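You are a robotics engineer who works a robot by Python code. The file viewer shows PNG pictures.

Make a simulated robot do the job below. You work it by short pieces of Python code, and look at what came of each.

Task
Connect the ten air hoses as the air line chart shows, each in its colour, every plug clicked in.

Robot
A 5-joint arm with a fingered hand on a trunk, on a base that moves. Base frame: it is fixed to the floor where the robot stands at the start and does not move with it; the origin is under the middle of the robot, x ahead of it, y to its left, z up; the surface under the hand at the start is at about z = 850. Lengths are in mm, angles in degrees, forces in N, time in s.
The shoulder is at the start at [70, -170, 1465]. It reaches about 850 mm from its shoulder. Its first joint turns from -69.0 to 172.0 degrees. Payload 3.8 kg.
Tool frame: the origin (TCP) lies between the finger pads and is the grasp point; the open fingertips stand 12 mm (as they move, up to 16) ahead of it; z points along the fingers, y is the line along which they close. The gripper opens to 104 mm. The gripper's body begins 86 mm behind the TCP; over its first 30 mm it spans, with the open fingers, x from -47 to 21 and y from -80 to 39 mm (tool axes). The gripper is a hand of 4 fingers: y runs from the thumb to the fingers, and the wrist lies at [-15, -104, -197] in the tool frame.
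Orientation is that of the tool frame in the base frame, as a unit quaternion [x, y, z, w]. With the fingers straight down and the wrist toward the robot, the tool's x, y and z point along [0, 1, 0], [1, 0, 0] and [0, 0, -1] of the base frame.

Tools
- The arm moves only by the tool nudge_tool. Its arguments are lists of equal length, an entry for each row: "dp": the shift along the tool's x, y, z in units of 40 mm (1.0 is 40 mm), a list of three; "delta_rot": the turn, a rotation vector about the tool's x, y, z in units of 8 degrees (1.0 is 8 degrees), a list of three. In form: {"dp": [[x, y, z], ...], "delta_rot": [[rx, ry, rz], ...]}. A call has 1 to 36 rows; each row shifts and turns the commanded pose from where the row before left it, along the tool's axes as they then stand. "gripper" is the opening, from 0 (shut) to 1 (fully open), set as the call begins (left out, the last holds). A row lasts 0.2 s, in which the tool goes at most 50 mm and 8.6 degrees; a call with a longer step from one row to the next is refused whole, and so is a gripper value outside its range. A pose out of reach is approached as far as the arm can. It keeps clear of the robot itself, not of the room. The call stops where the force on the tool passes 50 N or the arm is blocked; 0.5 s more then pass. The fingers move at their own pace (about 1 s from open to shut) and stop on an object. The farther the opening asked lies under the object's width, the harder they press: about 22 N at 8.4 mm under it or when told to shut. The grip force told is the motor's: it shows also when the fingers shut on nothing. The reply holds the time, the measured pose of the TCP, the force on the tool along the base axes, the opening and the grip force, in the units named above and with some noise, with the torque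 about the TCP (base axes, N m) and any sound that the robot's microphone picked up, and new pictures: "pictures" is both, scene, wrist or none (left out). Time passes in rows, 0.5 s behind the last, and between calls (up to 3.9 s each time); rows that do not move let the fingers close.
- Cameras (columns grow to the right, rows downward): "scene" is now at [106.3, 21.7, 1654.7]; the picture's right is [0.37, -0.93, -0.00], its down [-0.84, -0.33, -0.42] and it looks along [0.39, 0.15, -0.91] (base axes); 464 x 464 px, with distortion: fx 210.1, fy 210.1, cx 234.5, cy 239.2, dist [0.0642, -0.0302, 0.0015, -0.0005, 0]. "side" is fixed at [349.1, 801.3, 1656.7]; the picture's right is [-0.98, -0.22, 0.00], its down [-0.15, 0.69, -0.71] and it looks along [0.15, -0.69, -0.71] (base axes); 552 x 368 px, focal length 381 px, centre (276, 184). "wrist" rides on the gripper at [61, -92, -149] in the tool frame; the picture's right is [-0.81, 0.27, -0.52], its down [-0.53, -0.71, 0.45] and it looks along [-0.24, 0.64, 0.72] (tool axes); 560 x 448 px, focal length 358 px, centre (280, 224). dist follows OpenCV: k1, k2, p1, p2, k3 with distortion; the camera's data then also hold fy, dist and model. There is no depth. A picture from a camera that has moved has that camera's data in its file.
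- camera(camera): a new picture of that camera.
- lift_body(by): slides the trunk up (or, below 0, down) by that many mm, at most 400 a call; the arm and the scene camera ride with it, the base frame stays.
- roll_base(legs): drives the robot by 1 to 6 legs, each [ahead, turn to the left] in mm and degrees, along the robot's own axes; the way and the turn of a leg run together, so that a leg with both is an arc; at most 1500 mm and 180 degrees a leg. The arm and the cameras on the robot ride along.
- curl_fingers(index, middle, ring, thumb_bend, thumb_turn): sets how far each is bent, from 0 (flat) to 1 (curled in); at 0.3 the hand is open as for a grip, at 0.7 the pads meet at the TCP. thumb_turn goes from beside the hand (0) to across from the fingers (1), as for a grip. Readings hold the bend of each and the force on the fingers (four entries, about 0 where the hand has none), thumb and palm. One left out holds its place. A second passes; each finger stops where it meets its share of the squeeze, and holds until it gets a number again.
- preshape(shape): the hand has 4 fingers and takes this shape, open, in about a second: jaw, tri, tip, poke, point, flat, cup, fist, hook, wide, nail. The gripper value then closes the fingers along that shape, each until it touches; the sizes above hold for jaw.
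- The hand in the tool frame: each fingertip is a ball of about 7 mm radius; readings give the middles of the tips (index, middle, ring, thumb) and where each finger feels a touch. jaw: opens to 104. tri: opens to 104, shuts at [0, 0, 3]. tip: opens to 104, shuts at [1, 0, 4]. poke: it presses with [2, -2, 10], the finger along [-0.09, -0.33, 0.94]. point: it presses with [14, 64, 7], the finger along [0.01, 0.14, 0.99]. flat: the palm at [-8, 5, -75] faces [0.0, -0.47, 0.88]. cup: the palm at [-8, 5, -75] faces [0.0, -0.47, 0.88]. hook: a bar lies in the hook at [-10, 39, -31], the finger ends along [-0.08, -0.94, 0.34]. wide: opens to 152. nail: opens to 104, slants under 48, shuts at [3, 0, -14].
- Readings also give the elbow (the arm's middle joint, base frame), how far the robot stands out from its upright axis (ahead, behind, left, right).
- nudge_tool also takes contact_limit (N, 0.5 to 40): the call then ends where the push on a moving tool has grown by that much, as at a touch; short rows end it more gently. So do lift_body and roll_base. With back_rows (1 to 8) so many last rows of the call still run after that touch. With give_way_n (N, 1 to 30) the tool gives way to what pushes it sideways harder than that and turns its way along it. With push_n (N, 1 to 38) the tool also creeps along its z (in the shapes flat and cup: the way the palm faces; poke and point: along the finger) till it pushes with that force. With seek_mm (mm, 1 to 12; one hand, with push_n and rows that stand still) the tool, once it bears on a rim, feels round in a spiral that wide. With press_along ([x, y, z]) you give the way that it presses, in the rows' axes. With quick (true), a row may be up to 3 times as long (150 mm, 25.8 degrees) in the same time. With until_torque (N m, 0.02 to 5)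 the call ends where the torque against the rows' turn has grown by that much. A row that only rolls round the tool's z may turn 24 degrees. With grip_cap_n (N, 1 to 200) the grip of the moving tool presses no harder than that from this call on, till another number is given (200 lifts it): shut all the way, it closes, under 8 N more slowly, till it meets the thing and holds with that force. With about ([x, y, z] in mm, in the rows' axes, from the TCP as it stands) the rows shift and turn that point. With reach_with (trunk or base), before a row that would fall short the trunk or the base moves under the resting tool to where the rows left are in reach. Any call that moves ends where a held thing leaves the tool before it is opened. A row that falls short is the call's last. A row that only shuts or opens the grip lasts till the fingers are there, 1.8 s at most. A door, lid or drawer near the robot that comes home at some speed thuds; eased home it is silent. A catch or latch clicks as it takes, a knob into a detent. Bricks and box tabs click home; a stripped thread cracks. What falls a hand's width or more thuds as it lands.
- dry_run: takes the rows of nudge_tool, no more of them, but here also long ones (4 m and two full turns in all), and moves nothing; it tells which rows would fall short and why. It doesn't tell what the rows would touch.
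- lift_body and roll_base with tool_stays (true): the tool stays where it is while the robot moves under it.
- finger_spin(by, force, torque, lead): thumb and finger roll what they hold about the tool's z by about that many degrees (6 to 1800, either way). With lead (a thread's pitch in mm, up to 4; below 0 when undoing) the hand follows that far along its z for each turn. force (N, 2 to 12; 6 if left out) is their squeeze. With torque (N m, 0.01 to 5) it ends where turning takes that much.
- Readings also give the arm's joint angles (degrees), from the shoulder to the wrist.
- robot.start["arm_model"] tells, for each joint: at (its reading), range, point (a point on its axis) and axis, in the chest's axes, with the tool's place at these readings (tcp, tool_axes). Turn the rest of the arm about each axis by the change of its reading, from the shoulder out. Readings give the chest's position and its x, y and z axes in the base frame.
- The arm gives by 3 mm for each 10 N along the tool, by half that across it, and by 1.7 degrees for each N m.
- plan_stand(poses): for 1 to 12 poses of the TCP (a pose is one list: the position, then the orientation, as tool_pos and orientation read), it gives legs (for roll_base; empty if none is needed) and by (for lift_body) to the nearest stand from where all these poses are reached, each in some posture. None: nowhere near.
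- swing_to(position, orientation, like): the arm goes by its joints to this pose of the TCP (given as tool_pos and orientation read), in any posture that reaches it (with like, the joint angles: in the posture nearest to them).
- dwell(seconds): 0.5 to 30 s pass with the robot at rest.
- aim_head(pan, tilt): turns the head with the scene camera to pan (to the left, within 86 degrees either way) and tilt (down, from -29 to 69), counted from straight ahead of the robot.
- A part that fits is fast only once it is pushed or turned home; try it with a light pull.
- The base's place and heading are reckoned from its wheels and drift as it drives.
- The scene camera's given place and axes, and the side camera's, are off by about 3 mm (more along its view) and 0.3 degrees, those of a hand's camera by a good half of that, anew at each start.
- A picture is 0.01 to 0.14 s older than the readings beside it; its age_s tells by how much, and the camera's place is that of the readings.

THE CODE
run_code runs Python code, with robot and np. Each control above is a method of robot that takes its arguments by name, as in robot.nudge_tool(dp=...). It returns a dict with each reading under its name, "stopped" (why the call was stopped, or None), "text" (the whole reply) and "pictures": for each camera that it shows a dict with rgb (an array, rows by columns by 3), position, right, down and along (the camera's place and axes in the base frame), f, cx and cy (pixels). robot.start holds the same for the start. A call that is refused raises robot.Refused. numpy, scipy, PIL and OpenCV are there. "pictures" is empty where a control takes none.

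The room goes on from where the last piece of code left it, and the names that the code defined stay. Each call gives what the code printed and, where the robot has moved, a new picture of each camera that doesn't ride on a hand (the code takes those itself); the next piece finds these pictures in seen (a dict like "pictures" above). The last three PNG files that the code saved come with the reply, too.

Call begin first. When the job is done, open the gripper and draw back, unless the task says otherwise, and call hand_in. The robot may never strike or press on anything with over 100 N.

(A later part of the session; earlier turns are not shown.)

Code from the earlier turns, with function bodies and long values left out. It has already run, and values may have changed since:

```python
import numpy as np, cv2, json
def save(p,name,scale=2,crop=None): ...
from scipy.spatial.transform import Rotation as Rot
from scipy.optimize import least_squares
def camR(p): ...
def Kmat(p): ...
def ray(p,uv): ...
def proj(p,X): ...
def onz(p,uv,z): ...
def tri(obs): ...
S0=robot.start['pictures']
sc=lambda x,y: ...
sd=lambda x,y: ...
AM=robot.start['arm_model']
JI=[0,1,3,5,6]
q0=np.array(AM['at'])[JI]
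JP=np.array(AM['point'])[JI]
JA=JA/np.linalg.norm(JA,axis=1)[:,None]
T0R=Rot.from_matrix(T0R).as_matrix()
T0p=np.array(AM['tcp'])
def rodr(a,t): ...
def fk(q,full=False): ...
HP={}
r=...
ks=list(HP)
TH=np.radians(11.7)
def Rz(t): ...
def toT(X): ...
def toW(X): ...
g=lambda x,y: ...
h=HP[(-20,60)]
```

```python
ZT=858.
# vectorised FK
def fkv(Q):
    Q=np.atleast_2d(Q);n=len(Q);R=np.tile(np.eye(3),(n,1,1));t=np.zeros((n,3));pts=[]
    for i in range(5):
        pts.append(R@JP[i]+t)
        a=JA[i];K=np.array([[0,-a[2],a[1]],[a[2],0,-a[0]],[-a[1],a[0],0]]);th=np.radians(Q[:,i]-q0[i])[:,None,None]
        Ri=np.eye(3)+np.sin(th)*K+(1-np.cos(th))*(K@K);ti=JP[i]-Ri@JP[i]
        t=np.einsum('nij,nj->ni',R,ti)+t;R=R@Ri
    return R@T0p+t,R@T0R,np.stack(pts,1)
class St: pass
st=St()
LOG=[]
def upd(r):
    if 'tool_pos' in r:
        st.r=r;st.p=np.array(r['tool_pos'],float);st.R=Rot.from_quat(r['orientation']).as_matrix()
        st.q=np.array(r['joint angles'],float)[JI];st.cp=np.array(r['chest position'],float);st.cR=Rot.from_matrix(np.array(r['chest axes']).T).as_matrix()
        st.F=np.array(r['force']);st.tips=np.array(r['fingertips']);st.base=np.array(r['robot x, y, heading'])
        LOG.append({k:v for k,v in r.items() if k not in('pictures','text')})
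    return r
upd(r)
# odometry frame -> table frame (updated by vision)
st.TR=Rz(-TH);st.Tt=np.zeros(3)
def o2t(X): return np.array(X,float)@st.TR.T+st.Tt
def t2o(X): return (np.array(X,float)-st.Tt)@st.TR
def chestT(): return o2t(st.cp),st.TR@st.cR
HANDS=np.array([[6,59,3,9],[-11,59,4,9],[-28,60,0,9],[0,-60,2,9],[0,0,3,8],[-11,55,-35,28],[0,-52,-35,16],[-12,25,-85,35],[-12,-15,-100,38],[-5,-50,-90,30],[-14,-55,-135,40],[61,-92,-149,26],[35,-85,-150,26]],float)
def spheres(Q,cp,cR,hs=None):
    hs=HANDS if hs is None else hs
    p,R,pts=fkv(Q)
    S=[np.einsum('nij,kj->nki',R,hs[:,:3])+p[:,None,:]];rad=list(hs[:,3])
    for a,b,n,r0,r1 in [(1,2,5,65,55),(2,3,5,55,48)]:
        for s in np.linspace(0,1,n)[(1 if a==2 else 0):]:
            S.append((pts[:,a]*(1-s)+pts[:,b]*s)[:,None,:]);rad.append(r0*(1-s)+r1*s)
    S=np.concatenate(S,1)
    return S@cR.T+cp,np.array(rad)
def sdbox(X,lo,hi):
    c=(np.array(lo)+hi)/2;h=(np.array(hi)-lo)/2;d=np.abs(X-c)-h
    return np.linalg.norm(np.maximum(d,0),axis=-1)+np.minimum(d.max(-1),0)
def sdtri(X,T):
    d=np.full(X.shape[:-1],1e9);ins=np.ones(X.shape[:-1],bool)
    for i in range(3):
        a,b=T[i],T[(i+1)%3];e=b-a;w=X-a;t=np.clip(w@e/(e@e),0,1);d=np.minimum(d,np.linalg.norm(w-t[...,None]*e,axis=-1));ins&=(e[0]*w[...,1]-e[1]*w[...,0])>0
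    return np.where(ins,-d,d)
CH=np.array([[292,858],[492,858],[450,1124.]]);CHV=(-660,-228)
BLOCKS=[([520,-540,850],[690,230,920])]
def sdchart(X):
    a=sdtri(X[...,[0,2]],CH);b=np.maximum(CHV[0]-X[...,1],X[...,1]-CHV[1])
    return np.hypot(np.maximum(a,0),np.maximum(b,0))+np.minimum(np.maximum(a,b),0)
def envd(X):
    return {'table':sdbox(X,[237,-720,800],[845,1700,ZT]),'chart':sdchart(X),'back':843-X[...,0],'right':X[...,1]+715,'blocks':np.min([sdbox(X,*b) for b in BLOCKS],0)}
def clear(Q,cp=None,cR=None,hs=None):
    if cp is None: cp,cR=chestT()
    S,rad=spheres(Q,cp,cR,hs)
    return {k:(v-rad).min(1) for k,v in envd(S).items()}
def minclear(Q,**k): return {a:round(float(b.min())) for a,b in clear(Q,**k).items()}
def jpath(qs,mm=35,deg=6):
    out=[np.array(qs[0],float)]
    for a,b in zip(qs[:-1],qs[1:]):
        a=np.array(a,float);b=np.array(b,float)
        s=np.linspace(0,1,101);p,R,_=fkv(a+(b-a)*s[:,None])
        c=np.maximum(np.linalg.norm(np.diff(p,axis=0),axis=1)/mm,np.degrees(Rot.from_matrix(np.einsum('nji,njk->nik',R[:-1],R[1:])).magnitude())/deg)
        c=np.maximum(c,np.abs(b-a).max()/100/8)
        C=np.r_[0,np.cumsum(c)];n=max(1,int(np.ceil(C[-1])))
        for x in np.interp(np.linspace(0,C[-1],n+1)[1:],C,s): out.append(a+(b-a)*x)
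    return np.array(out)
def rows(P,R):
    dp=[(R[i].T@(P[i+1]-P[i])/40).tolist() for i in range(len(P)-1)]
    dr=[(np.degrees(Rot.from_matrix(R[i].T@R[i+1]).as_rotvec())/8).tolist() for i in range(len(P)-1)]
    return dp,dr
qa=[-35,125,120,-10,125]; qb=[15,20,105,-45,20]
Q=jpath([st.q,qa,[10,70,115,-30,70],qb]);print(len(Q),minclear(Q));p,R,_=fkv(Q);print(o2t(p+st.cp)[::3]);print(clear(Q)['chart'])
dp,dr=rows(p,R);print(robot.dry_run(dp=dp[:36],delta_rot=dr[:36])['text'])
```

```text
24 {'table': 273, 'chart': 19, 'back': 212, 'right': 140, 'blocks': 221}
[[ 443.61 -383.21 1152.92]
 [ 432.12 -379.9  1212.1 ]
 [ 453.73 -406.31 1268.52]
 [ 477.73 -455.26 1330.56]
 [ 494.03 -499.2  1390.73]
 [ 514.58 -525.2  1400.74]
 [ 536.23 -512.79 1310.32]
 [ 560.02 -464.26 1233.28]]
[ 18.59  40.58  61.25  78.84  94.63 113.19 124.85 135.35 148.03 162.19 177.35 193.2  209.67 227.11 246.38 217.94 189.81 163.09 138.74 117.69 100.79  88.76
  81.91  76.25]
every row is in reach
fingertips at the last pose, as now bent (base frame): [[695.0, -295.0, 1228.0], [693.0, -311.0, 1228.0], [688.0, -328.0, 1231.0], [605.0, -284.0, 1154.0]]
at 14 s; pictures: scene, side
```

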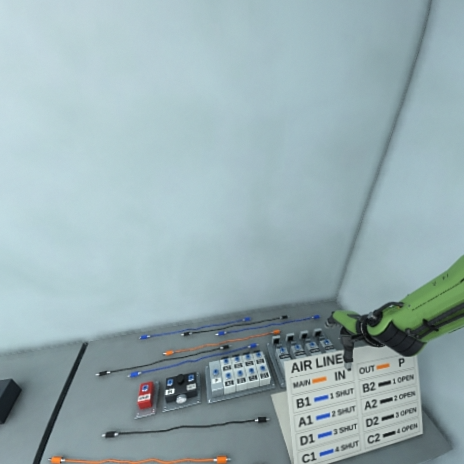

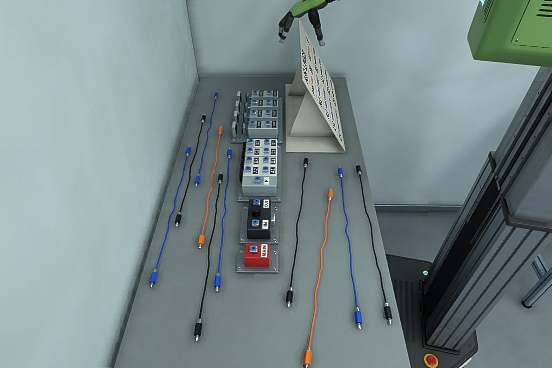

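```python
def brief(r=None):
    r=r or st.r
    print('t',r['time_s'],'stop',r['stopped'],'| T',o2t(st.p),'q',st.q,'h',st.cp[2],'F',r['force'],'w',r['width'],'ff',r['finger_force'],{k:v for k,v in r.items() if k in('sound','sounds','heard')} or '')
    extra=[l for l in r['text'].split('\n') if l.split(':')[0] not in KNOWN]
    if extra: print('   >>',extra)
KNOWN=set(l.split(':')[0] for l in robot.start['text'].split('\n'))
def runQ(Q,**k):
    p,R,_=fkv(Q);dp,dr=rows(p,R)
    for i in range(0,len(dp),36):
        r=upd(robot.nudge_tool(dp=dp[i:i+36],delta_rot=dr[i:i+36],**k))
        if r['stopped']: break
    return r
def moderr():
    p,R=fk(st.q);return st.p-(st.cR@p+st.cp),np.degrees(Rot.from_matrix(st.R@(st.cR@R).T).as_rotvec())
print(moderr())
r=runQ(Q,pictures='wrist');brief();print(r['text']);print(moderr())
save(r['pictures']['wrist'],'a.png',2)
```

```text
(array([-0.57,  0.43, -0.91]), array([ 0.03, -0.12, -0.1 ]))
t 19.2 stop None | T [ 575.17 -416.08 1193.9 ] q [ 14.8  20.1 105.2 -44.8  19.9] h 1464.9 F [0.5, 0.4, 0.6] w 103.6 ff 0.0 
   >> ["joints allow a turn about the tool's z of: [0.0, 0.0]"]
time_s: 19.2
tool_pos: [647.6, -290.8, 1193.9]
orientation: [0.721, 0.603, 0.219, 0.261]
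force: [0.5, 0.4, 0.6]
ft_torque: [0.0, -0.01, 0.0]
width: 103.6
finger_force: 0.0
shape: jaw
bend: [0.3, 0.3, 0.3, 0.3, 0.97]
finger forces: [0.1, 0.0, 0.0, 0.0, 0.0, 0.0]
fingertips: [[5.9, 57.1, 2.2], [-10.4, 58.8, 4.6], [-27.9, 59.1, -0.1], [-0.4, -58.8, 2.0]]
joint angles: [14.8, 20.1, 0.0, 105.2, 0.0, -44.8, 19.9]
elbow: [180.7, -288.1, 1165.8]
joints allow a turn about the tool's z of: [0.0, 0.0]
trunk travel left (down, up): [-917.0, 23.0]
robot x, y, heading: [-2.7, 0.7, 0.0]
stands out: [705.0, 272.0, 309.0, 348.0]
chest position: [0.2, -1.1, 1464.9]
chest axes: [[1.0, 0.0, 0.0], [0.0, 1.0, 0.0002], [0.0, -0.0002, 1.0]]
head pan, tilt: [0.1, 29.9]
(array([0.17, 1.96, 0.37]), array([ 0.12,  0.07, -0.13]))
at 19 s; pictures: scene, side, a.png
```

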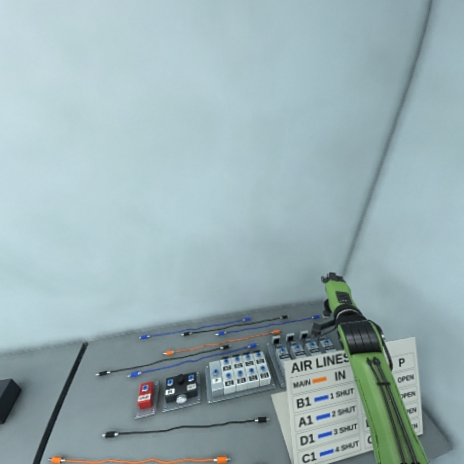

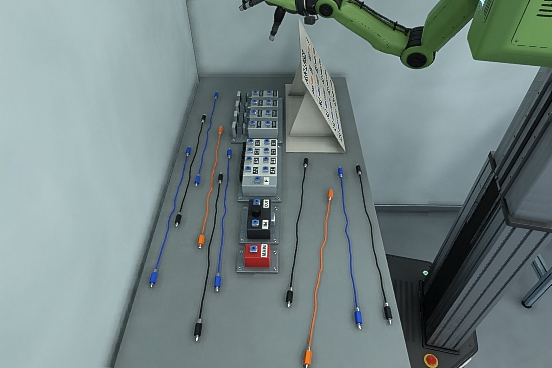

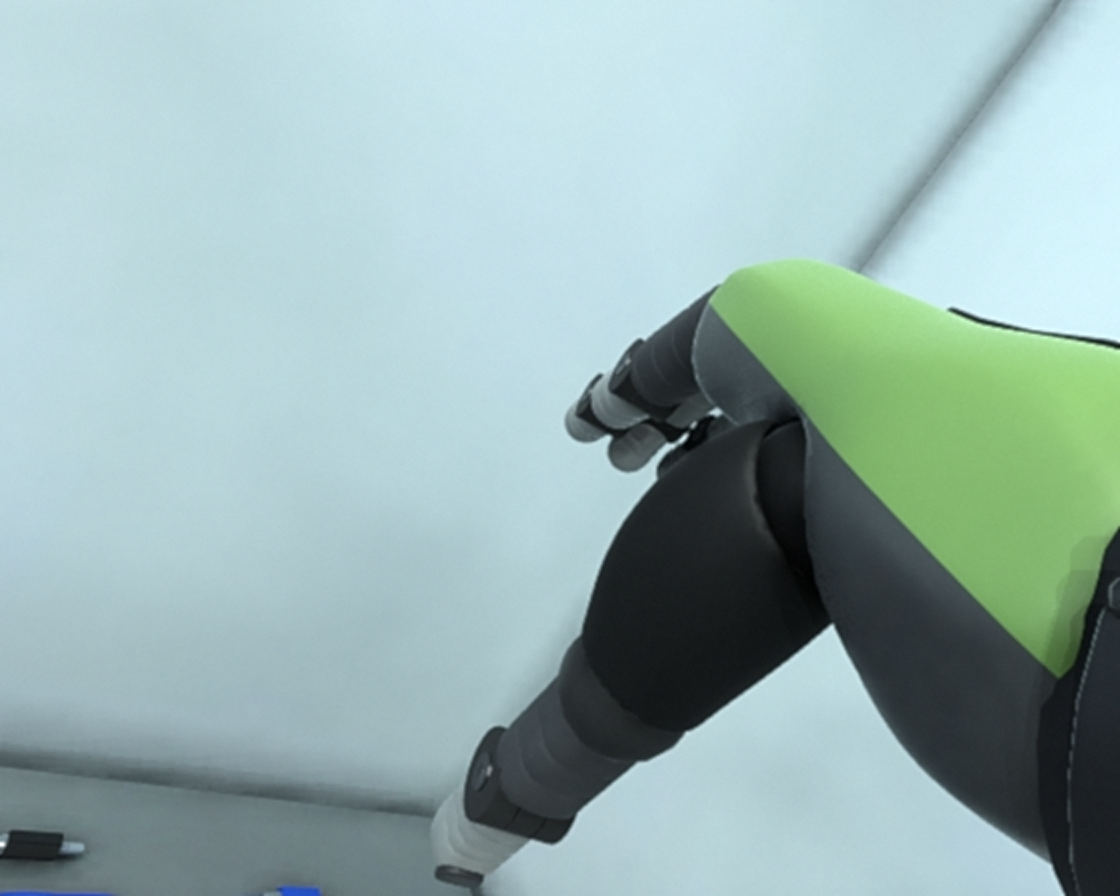

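```python
Z=[[0,0,0]]
def grip(g,n=5,**k): return upd(robot.nudge_tool(dp=Z*n,delta_rot=Z*n,gripper=g,**k))
ims=[]
for sh in ['tri','tip','nail']:
    r=upd(robot.preshape(shape=sh));print(sh,r['bend'],r['fingertips'],r['width'])
    for g in [0.35,0.13]:
        r=grip(g,pictures='wrist');print('  ',g,r['bend'],r['fingertips'],r['width'])
    ims.append(r['pictures']['wrist']['rgb'])
save(np.hstack(ims),'a.png',1)
r=upd(robot.preshape(shape='tip'));r=grip(0.2)
for c in [0,0.15,0.5,0.8,0.9,1.0]:
    r=upd(robot.curl_fingers(middle=c,ring=c));print(c,r['bend'],r['fingertips'],r['finger forces'],r['shape'])
save(robot.camera(camera='wrist')['pictures']['wrist'],'b.png',1.5)
```

```text
tri [0.31, 0.3, 0.93, 0.3, 0.97] [[8.0, 57.3, 2.9], [-8.8, 59.0, 3.5], [-25.5, -7.6, -51.9], [0.2, -59.9, 2.3]] 102.1
   0.35 [0.56, 0.56, 0.95, 0.56, 1.0] [[9.0, 25.5, 3.5], [-8.9, 24.8, 3.7], [-24.9, -6.2, -55.7], [-0.6, -25.7, 3.4]] 36.8
   0.13 [0.64, 0.65, 0.95, 0.66, 1.0] [[7.5, 12.6, 3.3], [-8.2, 13.8, 3.8], [-24.9, -6.2, -55.7], [0.3, -15.4, 3.2]] 11.3
tip [0.31, 0.91, 0.95, 0.34, 0.97] [[1.0, 56.9, 2.8], [-9.2, -4.9, -44.0], [-24.9, -6.2, -55.7], [-0.1, -58.8, 1.7]] 97.4
   0.35 [0.56, 0.93, 0.95, 0.56, 1.0] [[0.2, 24.8, 3.5], [-9.3, -3.7, -47.4], [-24.9, -6.2, -55.7], [-0.3, -27.2, 3.3]] 36.9
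   0.13 [0.64, 0.93, 0.95, 0.64, 1.0] [[0.1, 14.9, 5.0], [-9.3, -3.7, -47.4], [-25.0, -7.2, -55.9], [0.5, -13.7, 2.5]] 14.4
nail [0.32, 0.93, 0.95, 0.33, 0.98] [[-0.1, 57.9, 1.8], [-9.3, -3.7, -47.4], [-25.0, -7.2, -55.9], [-0.5, -59.0, 2.2]] 91.9
   0.35 [0.67, 0.93, 0.95, 0.46, 1.0] [[2.2, 24.8, -12.9], [-9.3, -3.0, -47.3], [-24.8, -7.0, -54.7], [1.4, -26.2, -14.8]] 35.8
   0.13 [0.73, 0.93, 0.95, 0.5, 1.0] [[2.9, 13.4, -12.8], [-8.7, -3.8, -46.8], [-24.8, -7.0, -54.7], [2.8, -13.9, -15.1]] 13.1
0 [0.61, 0.8, 0.82, 0.61, 1.0] [[1.5, 17.5, 3.9], [-9.5, 5.9, -26.5], [-26.4, 0.0, -31.5], [-0.1, -18.2, 3.4]] [0.0, 0.0, 0.1, 0.0, 0.1, 0.0] fingers
0.15 [0.61, 0.54, 0.61, 0.61, 1.0] [[0.5, 16.5, 4.4], [-10.8, 33.4, -6.1], [-27.5, 26.9, -10.0], [0.8, -19.0, 3.0]] [0.0, 0.0, 0.0, 0.1, 0.0, 0.1] fingers
0.5 [0.61, 0.5, 0.54, 0.61, 1.0] [[0.5, 16.5, 4.4], [-11.3, 33.4, 4.4], [-28.6, 30.1, -1.2], [0.8, -19.0, 3.0]] [0.0, 0.0, 0.0, 0.0, 0.0, 0.1] fingers
0.8 [0.66, 0.76, 0.78, 0.62, 1.0] [[2.3, 13.9, 3.3], [-10.4, -0.8, -11.2], [-25.4, -6.5, -15.9], [0.8, -19.0, 3.0]] [0.1, 0.1, 0.1, 0.0, 0.1, 0.0] fingers
0.9 [0.62, 0.89, 0.88, 0.61, 1.0] [[0.3, 16.9, 4.0], [-9.3, -15.4, -35.6], [-24.6, -17.5, -40.1], [0.8, -19.0, 3.0]] [0.0, 0.1, 0.0, 0.0, 0.0, 0.0] fingers
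1.0 [0.61, 0.98, 0.98, 0.61, 1.0] [[0.3, 16.9, 4.0], [-9.1, -9.6, -55.0], [-23.8, -14.3, -60.1], [0.8, -19.0, 3.0]] [0.0, 0.1, 0.1, 0.0, 0.0, 0.0] fingers
at 46 s; pictures: scene, side, a.png, b.png
```

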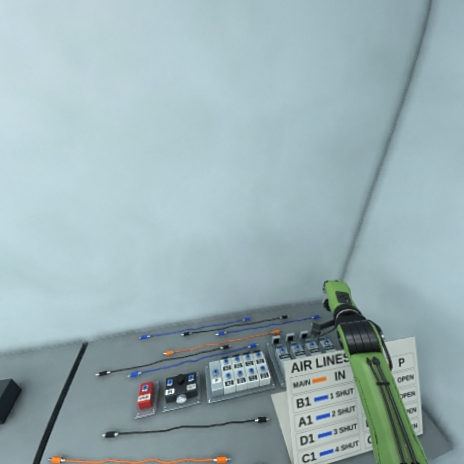

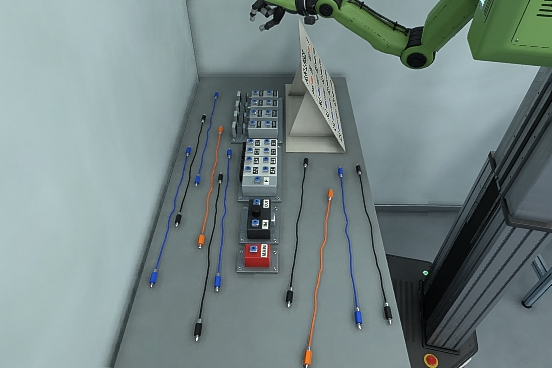

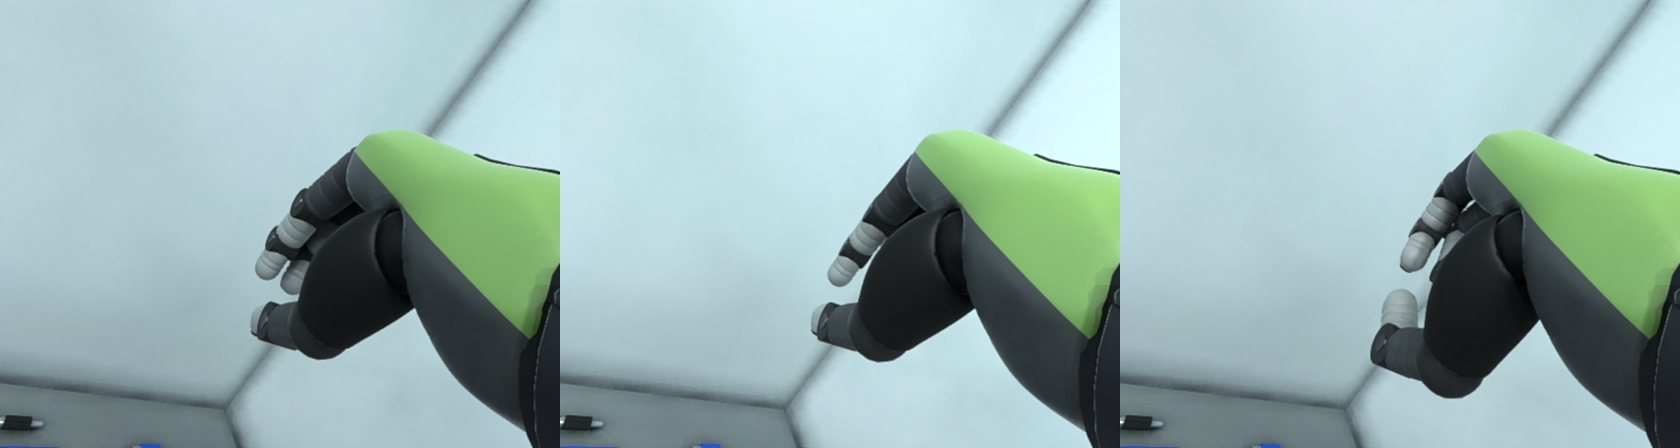

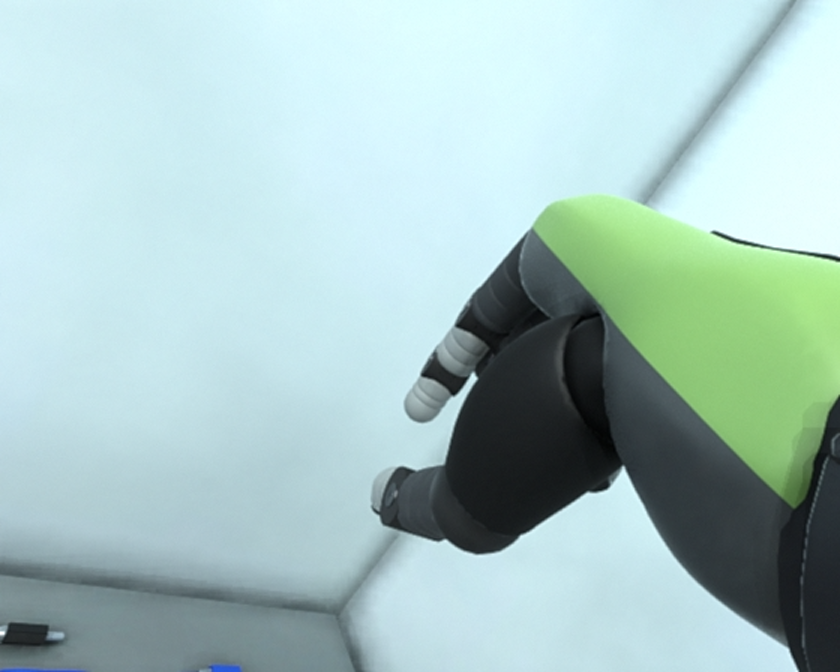

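```python
r=upd(robot.preshape(shape='tip'));r=grip(0.3,pictures='wrist')
w=r['pictures']['wrist']
CAMp=st.R.T@(w['position']-st.p);CAMR=camR(w)@st.R
print(CAMp,CAMR)
HANDS=np.array([[0,24,3,9],[0,-24,3,9],[0,0,3,8],[-15,45,-40,30],[0,-45,-35,16],[-12,25,-85,35],[-12,-15,-100,38],[-5,-50,-90,30],[-14,-55,-135,40],[61,-92,-149,26],[35,-85,-150,26]],float)
QLO=np.array([-60,-20,8,-105,-165.]);QHI=np.array([150,140,138,105,165.])
def fkT(q,cp=None,cR=None):
    if cp is None: cp,cR=chestT()
    p,R=fk(q);return cR@p+cp,cR@R
def solve_view(X,D,px=(150,230),qs=None,dirpref=None,marg=40):
    X=np.array(X,float);n=np.array([(px[0]-280)/358.3,(px[1]-224)/358.3,1]);n/=np.linalg.norm(n);nt=CAMR.T@n
    qs=st.q if qs is None else np.array(qs,float)
    def f(q):
        p,R=fkT(q);c=p+R@CAMp;res=list(c+R@nt*D-X)
        res+=[2*max(0,marg-v[0]) for v in clear(q).values()]
        if dirpref is not None: res+=list(60*(R@nt-np.array(dirpref)/np.linalg.norm(dirpref)))
        return np.r_[res,0.03*(q-qs)]
    s=least_squares(f,np.clip(qs,QLO+1e-3,QHI-1e-3),bounds=(QLO,QHI));p,R=fkT(s.x)
    return s.x,s.fun[:3],R@nt
def plan(qg,qs=None,marg=20,hs=None,tries=400):
    qs=st.q if qs is None else np.array(qs,float);qg=np.array(qg,float)
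    def ok(qq):
        Q=jpath(qq,15,4);c=clear(Q,hs=hs)
        return all(v.min()>=min(marg,v[0]-1,v[-1]-1) for v in c.values())
    if ok([qs,qg]): return [qs,qg]
    rng=np.random.default_rng(0);best=None
    for i in range(tries):
        m=np.clip((qs+qg)/2+rng.normal(size=5)*np.array([20,15,20,20,8])*(0.3+1.5*i/tries),QLO,QHI)
        L=np.linalg.norm(m-qs)+np.linalg.norm(m-qg)
        if best is not None and (L>best[0]): continue
        if ok([qs,m,qg]): best=(L,m)
        if best is not None and i>60: break
    if best is None: raise Exception('no path')
    return [qs,best[1],qg]
def goq(qg,marg=20,mm=35,deg=6,**k):
    return runQ(jpath(plan(qg,marg=marg),mm,deg),**k)
for X,D,dp_ in [([600,-420,915],330,[0.1,0,-1]),([580,-150,915],330,[0.3,0.1,-1]),([570,50,915],400,[0.3,0.4,-1]),([340,-100,860],300,[0,0.1,-1])]:
    q,e,d=solve_view(X,D,dirpref=dp_);print(q,e,d,minclear(q))
```

```text
[  61.27  -92.04 -149.7 ] [[-0.81  0.28 -0.52]
 [-0.54 -0.71  0.45]
 [-0.24  0.64  0.73]]
[  42.54   15.19   62.76 -100.76   57.18] [ 0.52  0.25 -0.  ] [ 0.03 -0.09 -1.  ] {'table': 191, 'chart': 40, 'back': 227, 'right': 196, 'blocks': 129}
[ 29.23  -5.05  86.56 -93.22 -11.22] [0.15 0.24 0.03] [ 0.27  0.05 -0.96] {'table': 189, 'chart': 40, 'back': 215, 'right': 426, 'blocks': 127}
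[  15.5   -18.1   106.57 -104.87   31.73] [ 0.    0.01 -0.01] [ 0.27  0.36 -0.9 ] {'table': 204, 'chart': 59, 'back': 306, 'right': 469, 'blocks': 142}
[   9.9   -14.39   97.82 -104.32  -70.55] [-0.06 -0.08 -0.02] [ 0.01  0.14 -0.99] {'table': 103, 'chart': 40, 'back': 368, 'right': 469, 'blocks': 83}
at 49 s; pictures: scene, side
```

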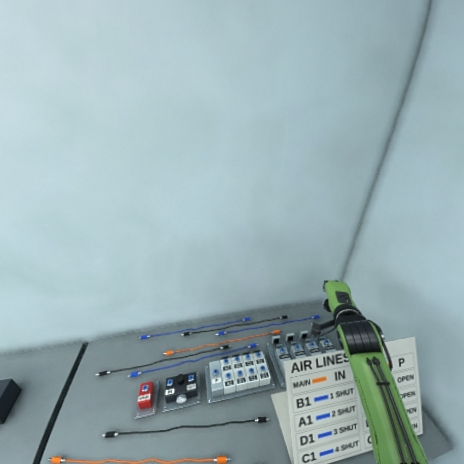

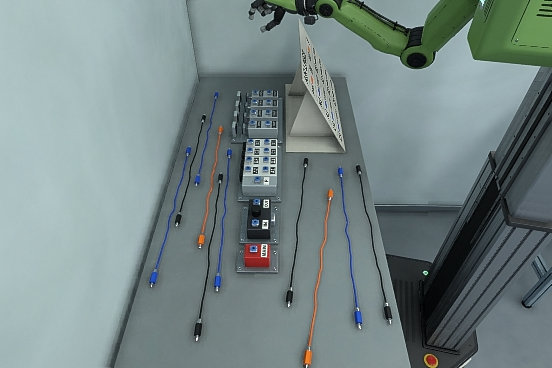

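```python
PICS=[]
st.epoch=0
def snap(cam='wrist'):
    r=upd(robot.nudge_tool(dp=Z,delta_rot=Z,pictures=cam))
    p=dict(r['pictures'][cam]);p.update(tp=st.p.copy(),tR=st.R.copy(),q=st.q.copy(),epoch=st.epoch,cp=st.cp.copy(),cam=cam,tips=st.tips.copy());PICS.append(p);return len(PICS)-1
for i,(X,D,dp_) in enumerate([([600,-420,915],330,[0.1,0,-1]),([580,-150,915],300,[0.3,0.1,-1]),([570,50,915],400,[0.3,0.4,-1])]):
    q,e,d=solve_view(X,D,dirpref=dp_);goq(q,marg=30);brief();print(moderr())
    if st.r['stopped']: break
    k=snap();save(PICS[k],'abc'[i]+'.png',2.5)
```

```text
t 53.3 stop None | T [ 530.72 -423.63 1069.4 ] q [  42.9   15.1   62.  -100.5   57.3] h 1464.9 F [0.2, -0.4, 0.1] w 31.9 ff 0.1 
   >> ["joints allow a turn about the tool's z of: [0.0, 0.0]"]
(array([-0.6 ,  0.58, -0.71]), array([ 0.08, -0.02, -0.03]))
t 56.7 stop None | T [ 548.77 -223.53 1033.8 ] q [ 28.4  -4.8  81.7 -87.8  -8. ] h 1464.9 F [0.0, -0.1, -0.4] w 31.9 ff 0.0 
   >> ["joints allow a turn about the tool's z of: [0.0, 0.0]"]
(array([ 0.59,  0.46, -0.96]), array([ 0.  , -0.09, -0.09]))
t 58.2 stop None | T [ 516.69 -148.67 1053.3 ] q [ 22.9 -11.   92.8 -95.6   9.7] h 1464.9 F [0.4, 0.5, 0.2] w 31.9 ff 0.0 
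   >> ["out of reach, approached as far as the arm can: row 4 (row 4: the arm would meet the robot's body; short by 19.0 mm and 5.0 degrees)", "joints allow a turn about the tool's z of: [0.0, 0.0]"]
(array([-1.68, -0.11, -1.92]), array([-0.09, -0.03,  0.04]))
at 59 s; pictures: scene, side, a.png, b.png, c.png
```

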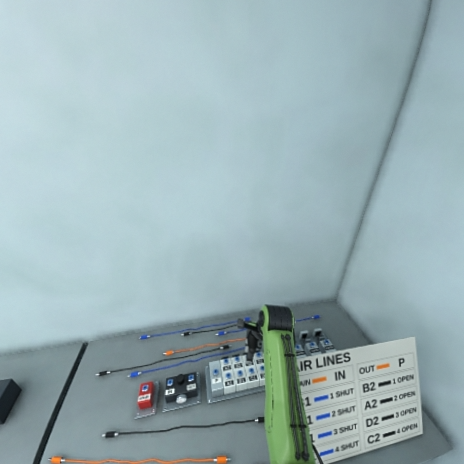

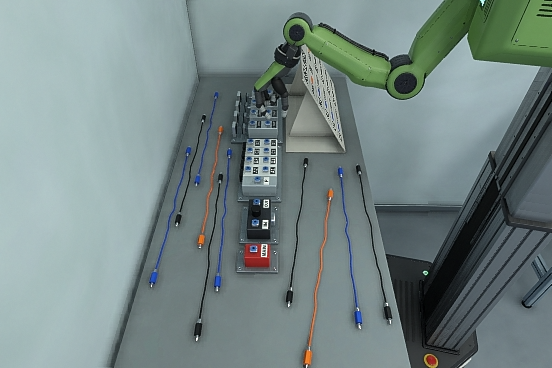

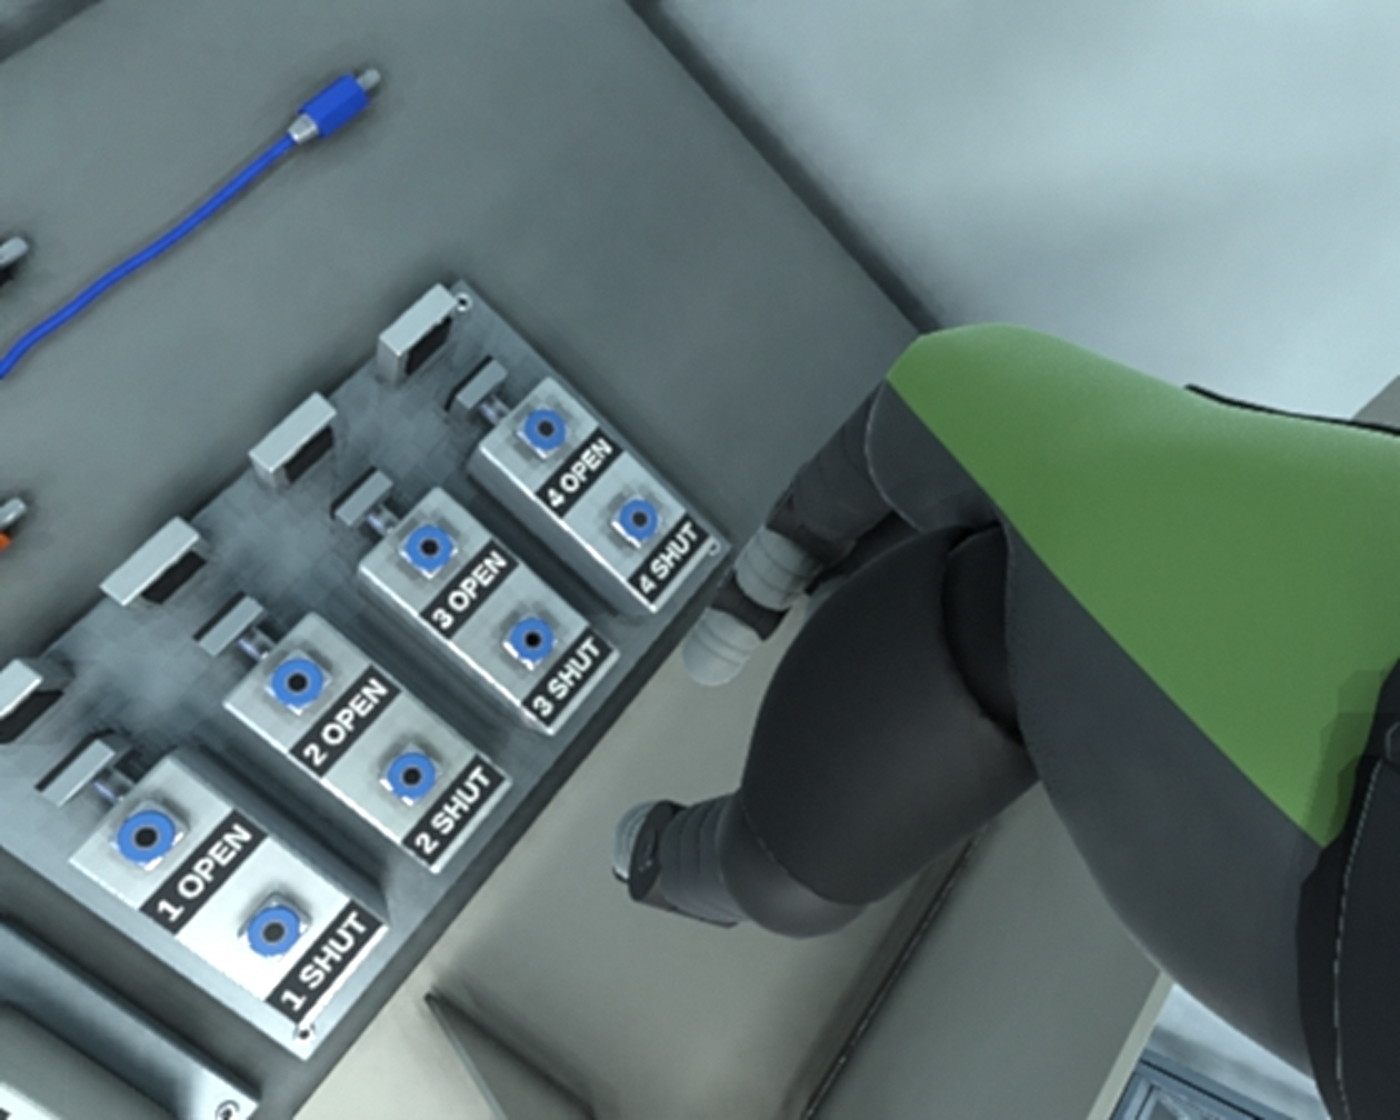

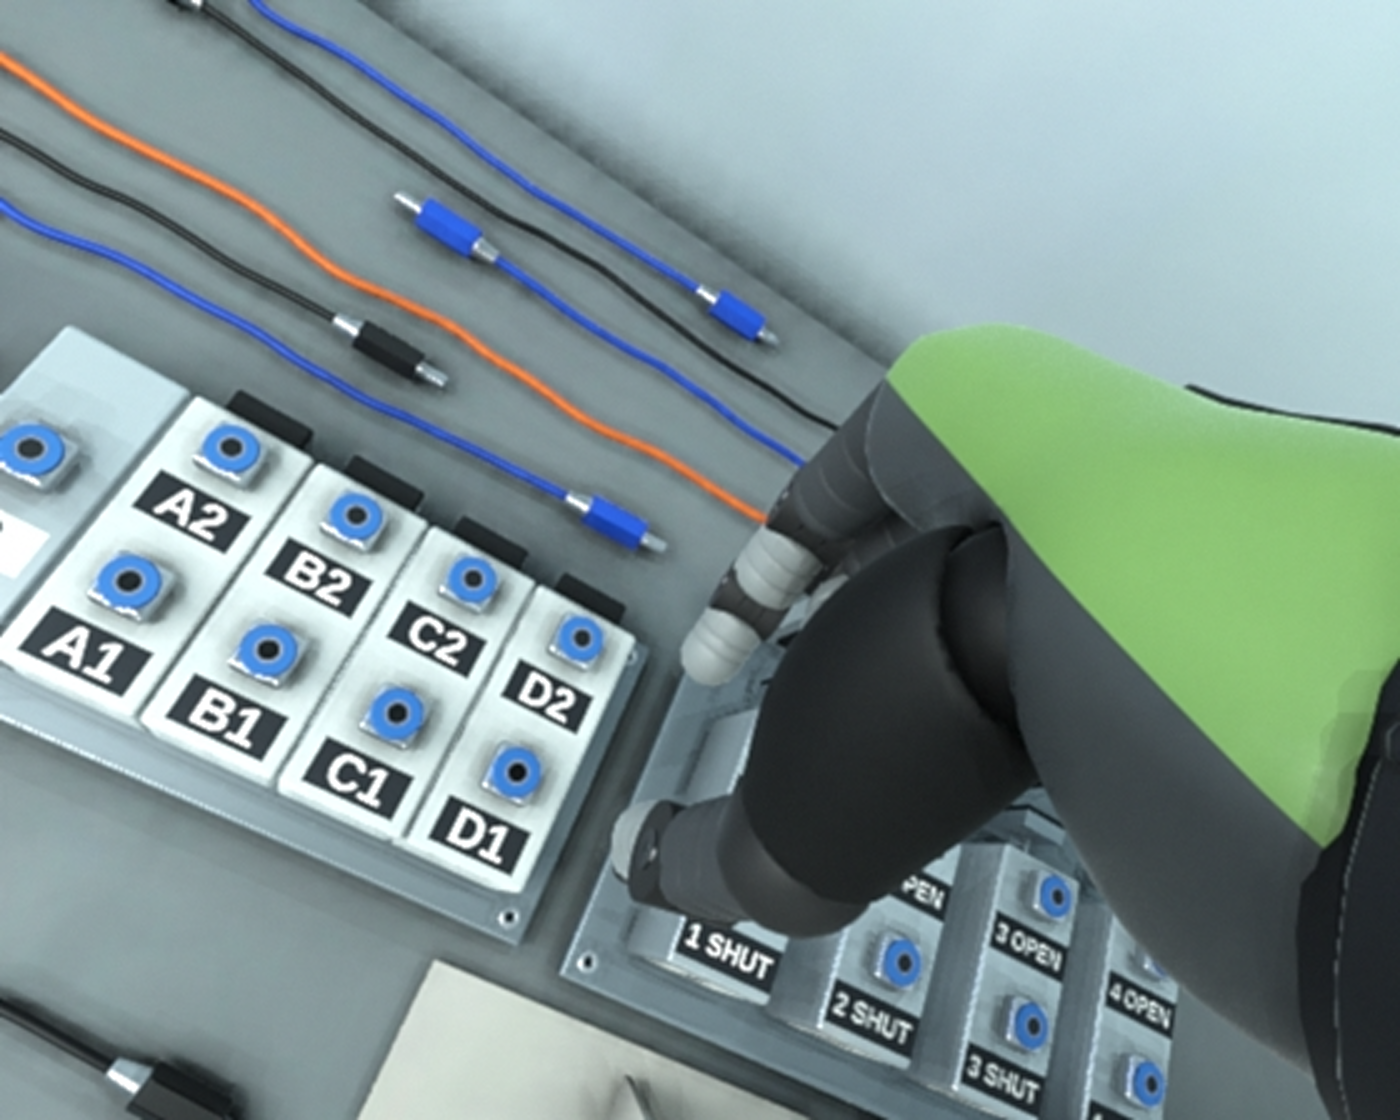

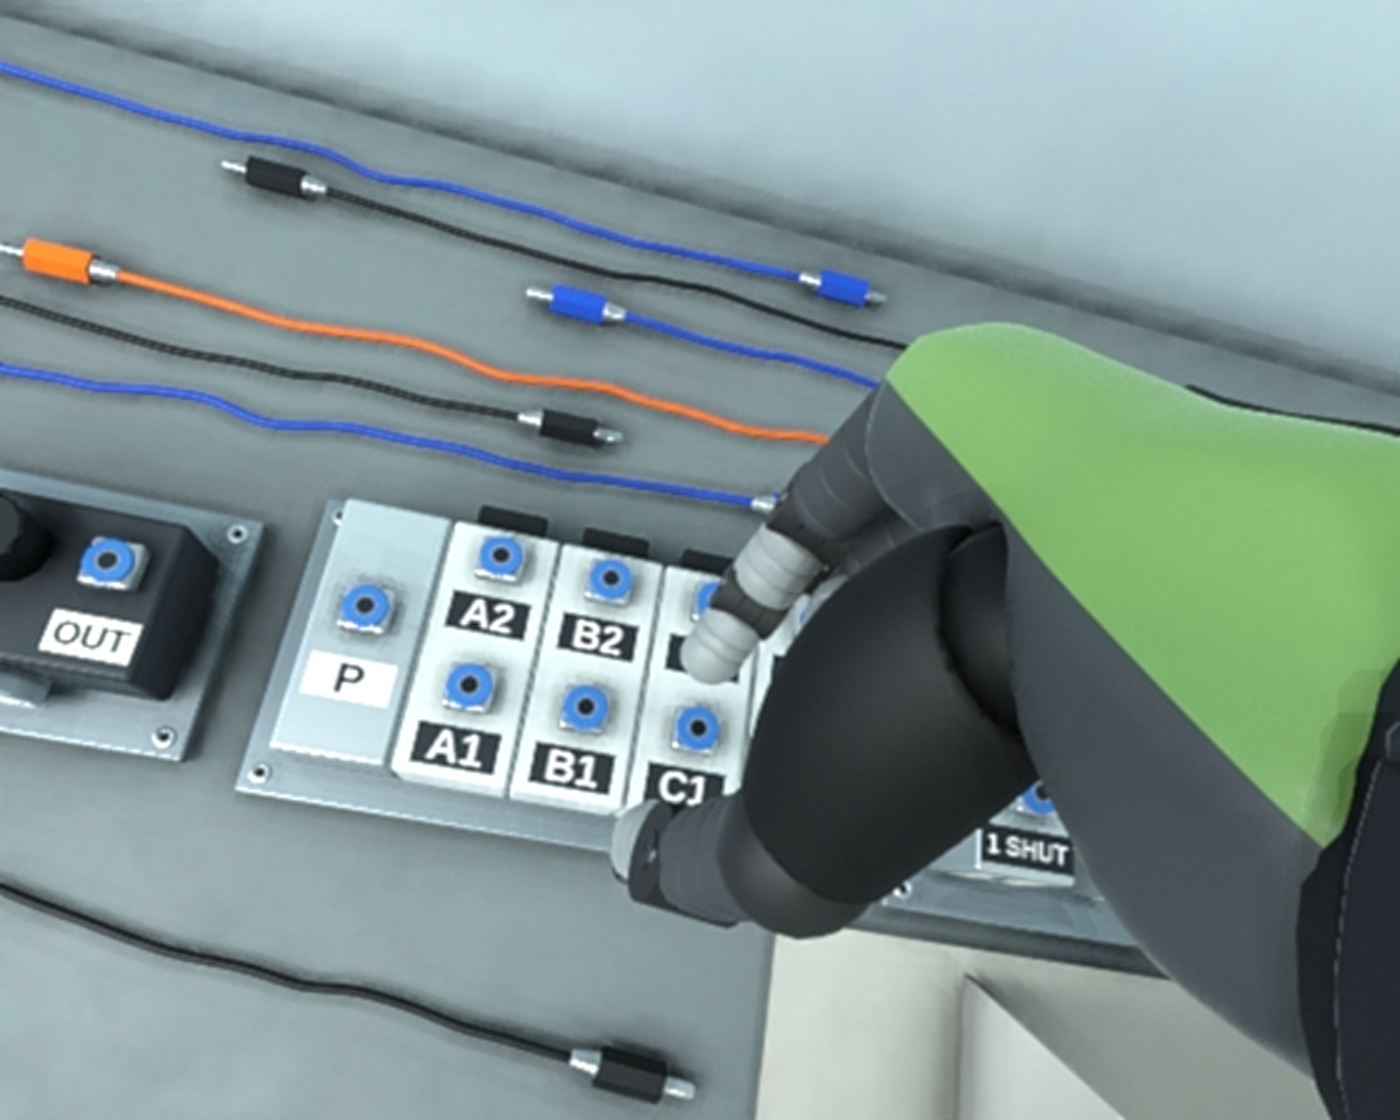

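```python
def ringmask(im):
    f=im.astype(float);R_,G_,B_=f[...,0],f[...,1],f[...,2]
    return (B_-R_)/(B_+20),(G_-R_)/(B_-R_+1e-6)
def find_rings(p):
    im=cv2.resize(p['rgb'],None,fx=3,fy=3,interpolation=cv2.INTER_CUBIC)
    s,g=ringmask(im);m=((s>0.36)&(g>0.33)&(im[...,2]>90)).astype(np.uint8)
    m=cv2.morphologyEx(m,cv2.MORPH_OPEN,np.ones((3,3)))
    cs,hi=cv2.findContours(m,cv2.RETR_CCOMP,cv2.CHAIN_APPROX_NONE);out=[]
    if hi is None: return out
    for c,h in zip(cs,hi[0]):
        if h[3]>=0 or h[2]<0 or len(c)<60: continue
        ch=[];j=h[2]
        while j>=0: ch.append(cs[j]);j=hi[0][j][0]
        ci=max(ch,key=cv2.contourArea)
        if len(ci)<20: continue
        e=cv2.fitEllipse(c);ei=cv2.fitEllipse(ci)
        if abs(cv2.contourArea(c)/(np.pi*e[1][0]*e[1][1]/4)-1)>0.06: continue
        out.append(dict(uv=(np.array(ei[0])+0.5)/3-0.5,uvo=(np.array(e[0])+0.5)/3-0.5,D=max(e[1])/3,d=max(ei[1])/3))
    return out
for k in range(3):
    for o in find_rings(PICS[k]):
        X=onz(PICS[k],o['uv']+0.5,915);dist=(X-PICS[k]['position'])@PICS[k]['along']
        print(k,o['uv'],o['uvo']-o['uv'],o2t(X),round(o['D']*dist/358.3,1),round(o['d']*dist/358.3,1))
q,e,d=solve_view([315,-150,865],190,px=(150,230),dirpref=[0,-0.1,-1]);print(q,e,d,minclear(q))
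```

```text
0 [109.07 372.49] [-0.02 -0.78] [ 545.28 -315.39  915.  ] 17.3 9.1
0 [ 57.9  334.48] [-0.02 -0.48] [ 594.64 -315.12  915.  ] 18.5 8.9
0 [164.22 310.14] [ 0.08 -0.43] [ 545.69 -377.51  915.  ] 16.1 7.8
0 [118.55 272.57] [-0.1  -0.16] [ 594.99 -377.27  915.  ] 17.2 8.1
0 [212.59 255.44] [-0.04 -0.36] [ 546.12 -439.69  915.  ] 15.8 6.8
0 [171.5  218.48] [-0.27  0.03] [ 595.36 -439.51  915.  ] 16.2 7.0
0 [255.33 207.07] [-0.17  0.11] [ 546.56 -501.9   915.  ] 15.7 6.4
0 [217.95 171.04] [-0.28  0.14] [ 595.73 -501.54  915.  ] 16.1 6.4
1 [460.11 433.55] [-1.06 -0.41] [ 546.65 -499.93  915.  ] 17.8 6.4
1 [413.05 410.2 ] [-1.06 -0.21] [ 546.53 -437.56  915.  ] 17.4 7.5
1 [361.52 384.78] [-1.08 -0.14] [ 546.3  -375.19  915.  ] 17.0 7.3
1 [422.79 358.31] [-1.01 -0.1 ] [ 596.   -437.35  915.  ] 16.9 5.4
1 [206.4  308.49] [-0.33  0.11] [ 545.54 -217.36  915.  ] 16.0 7.7
1 [158.45 284.76] [-0.17  0.48] [ 545.44 -175.89  915.  ] 16.7 7.7
1 [106.88 259.48] [0.02 0.22] [ 545.19 -134.54  915.  ] 17.1 8.5
1 [232.47 254.73] [-0.6   0.42] [ 594.96 -217.2   915.  ] 15.7 7.2
1 [188.89 231.07] [-0.39  0.48] [ 594.72 -175.78  915.  ] 16.0 7.4
1 [ 51.13 232.06] [0.27 0.27] [544.99 -93.12 915.  ] 18.0 8.9
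1 [142.18 205.76] [-0.16  0.32] [ 594.43 -134.36  915.  ] 16.7 8.0
1 [ 92.1  178.48] [0.13 0.53] [594.26 -92.94 915.  ] 17.4 8.4
1 [ 11.77 178.92] [0.59 0.4 ] [565.51 -51.69 915.  ] 18.6 9.3
2 [278.86 290.43] [-0.22  0.49] [ 545.99 -175.62  915.  ] 15.8 6.7
2 [233.81 282.37] [-0.05  0.16] [ 545.43 -134.03  915.  ] 16.0 7.0
2 [187.25 273.48] [0.06 0.17] [545.36 -92.53 915.  ] 16.2 7.3
2 [145.54 241.56] [0.18 0.19] [566.05 -50.84 915.  ] 16.9 7.2
2 [243.98 231.05] [-0.11  0.19] [ 594.81 -133.93  915.  ] 16.0 6.1
2 [199.89 221.6 ] [0.15 0.26] [594.81 -92.25 915.  ] 16.0 6.8
2 [ 42.44 223.58] [ 0.26 -0.09] [563.64  34.07 915.  ] 18.8 8.4
[  -7.54  -15.77  102.59  -79.02 -105.85] [-0.04  0.64 14.55] [ 0.29  0.07 -0.96] {'table': 36, 'chart': 40, 'back': 427, 'right': 469, 'blocks': 105}
at 59 s; pictures: none, as the robot has not moved
```

```python
def px(k,x,y,s=2.5,z=865): return o2t(onz(PICS[k],(x/s,y/s),z))
print(px(2,630,1075),px(2,695,1090),px(2,570,1057))
for i,(X,D,dp_,pp) in enumerate([([405,-185,865],200,[0.1,0.0,-1],(130,230)),([405,-185,865],200,[0.5,-0.4,-1],(130,230)),([330,-130,865],260,[0.1,0.2,-1],(140,230))]):
    QLO[1]=-9
    q,e,d=solve_view(X,D,px=pp,dirpref=dp_,marg=30);print(q,e,d,minclear(q));goq(q,marg=25);brief()
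    if st.r['stopped']: break
    k=snap();save(PICS[k],'abc'[i]+'.png',4,(0,80,320,400))
```

```text
[ 424.78 -179.14  865.  ] [ 422.77 -204.2   865.  ] [ 427.94 -156.11  865.  ]
[ 18.64  -2.25  80.28 -76.32 -59.92] [ 44.76 -51.03  39.17] [ 0.23 -0.1  -0.97] {'table': 73, 'chart': -16, 'back': 265, 'right': 414, 'blocks': 11}
t 61.4 stop None | T [ 501.82 -276.2   954.1 ] q [ 18.4  -2.   80.7 -76.  -60. ] h 1465.4 F [0.0, -0.2, 0.1] w 31.9 ff 0.1 
   >> ["joints allow a turn about the tool's z of: [0.0, 0.0]", 'the wrist leant on something, up to 8 N']
[ 24.16  -5.31  74.41 -84.56 -56.98] [42.61 -8.53 57.61] [ 0.1  -0.01 -1.  ] {'table': 79, 'chart': -3, 'back': 259, 'right': 435, 'blocks': 17}
t 62.6 stop None | T [ 504.26 -237.29  958.6 ] q [ 24.1  -5.4  74.4 -84.8 -56.9] h 1464.3 F [0.3, 1.4, 0.1] w 31.7 ff 0.1 
   >> ["joints allow a turn about the tool's z of: [0.0, 0.0]", 'the wrist leant on something, up to 5 N']
[  24.44   -9.     67.03 -103.32  -50.83] [ 4.68  9.06 16.06] [-0.32  0.11 -0.94] {'table': 54, 'chart': 9, 'back': 305, 'right': 469, 'blocks': 26}
t 65.4 stop None | T [ 413.9  -174.05  941.4 ] q [  24.1   -9.1   67.5 -103.2  -51. ] h 1464.5 F [-0.5, -0.3, -0.3] w 31.7 ff 0.0 
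   >> ["joints allow a turn about the tool's z of: [0.0, 0.0]"]
at 66 s; pictures: scene, side, a.png, b.png, c.png
```

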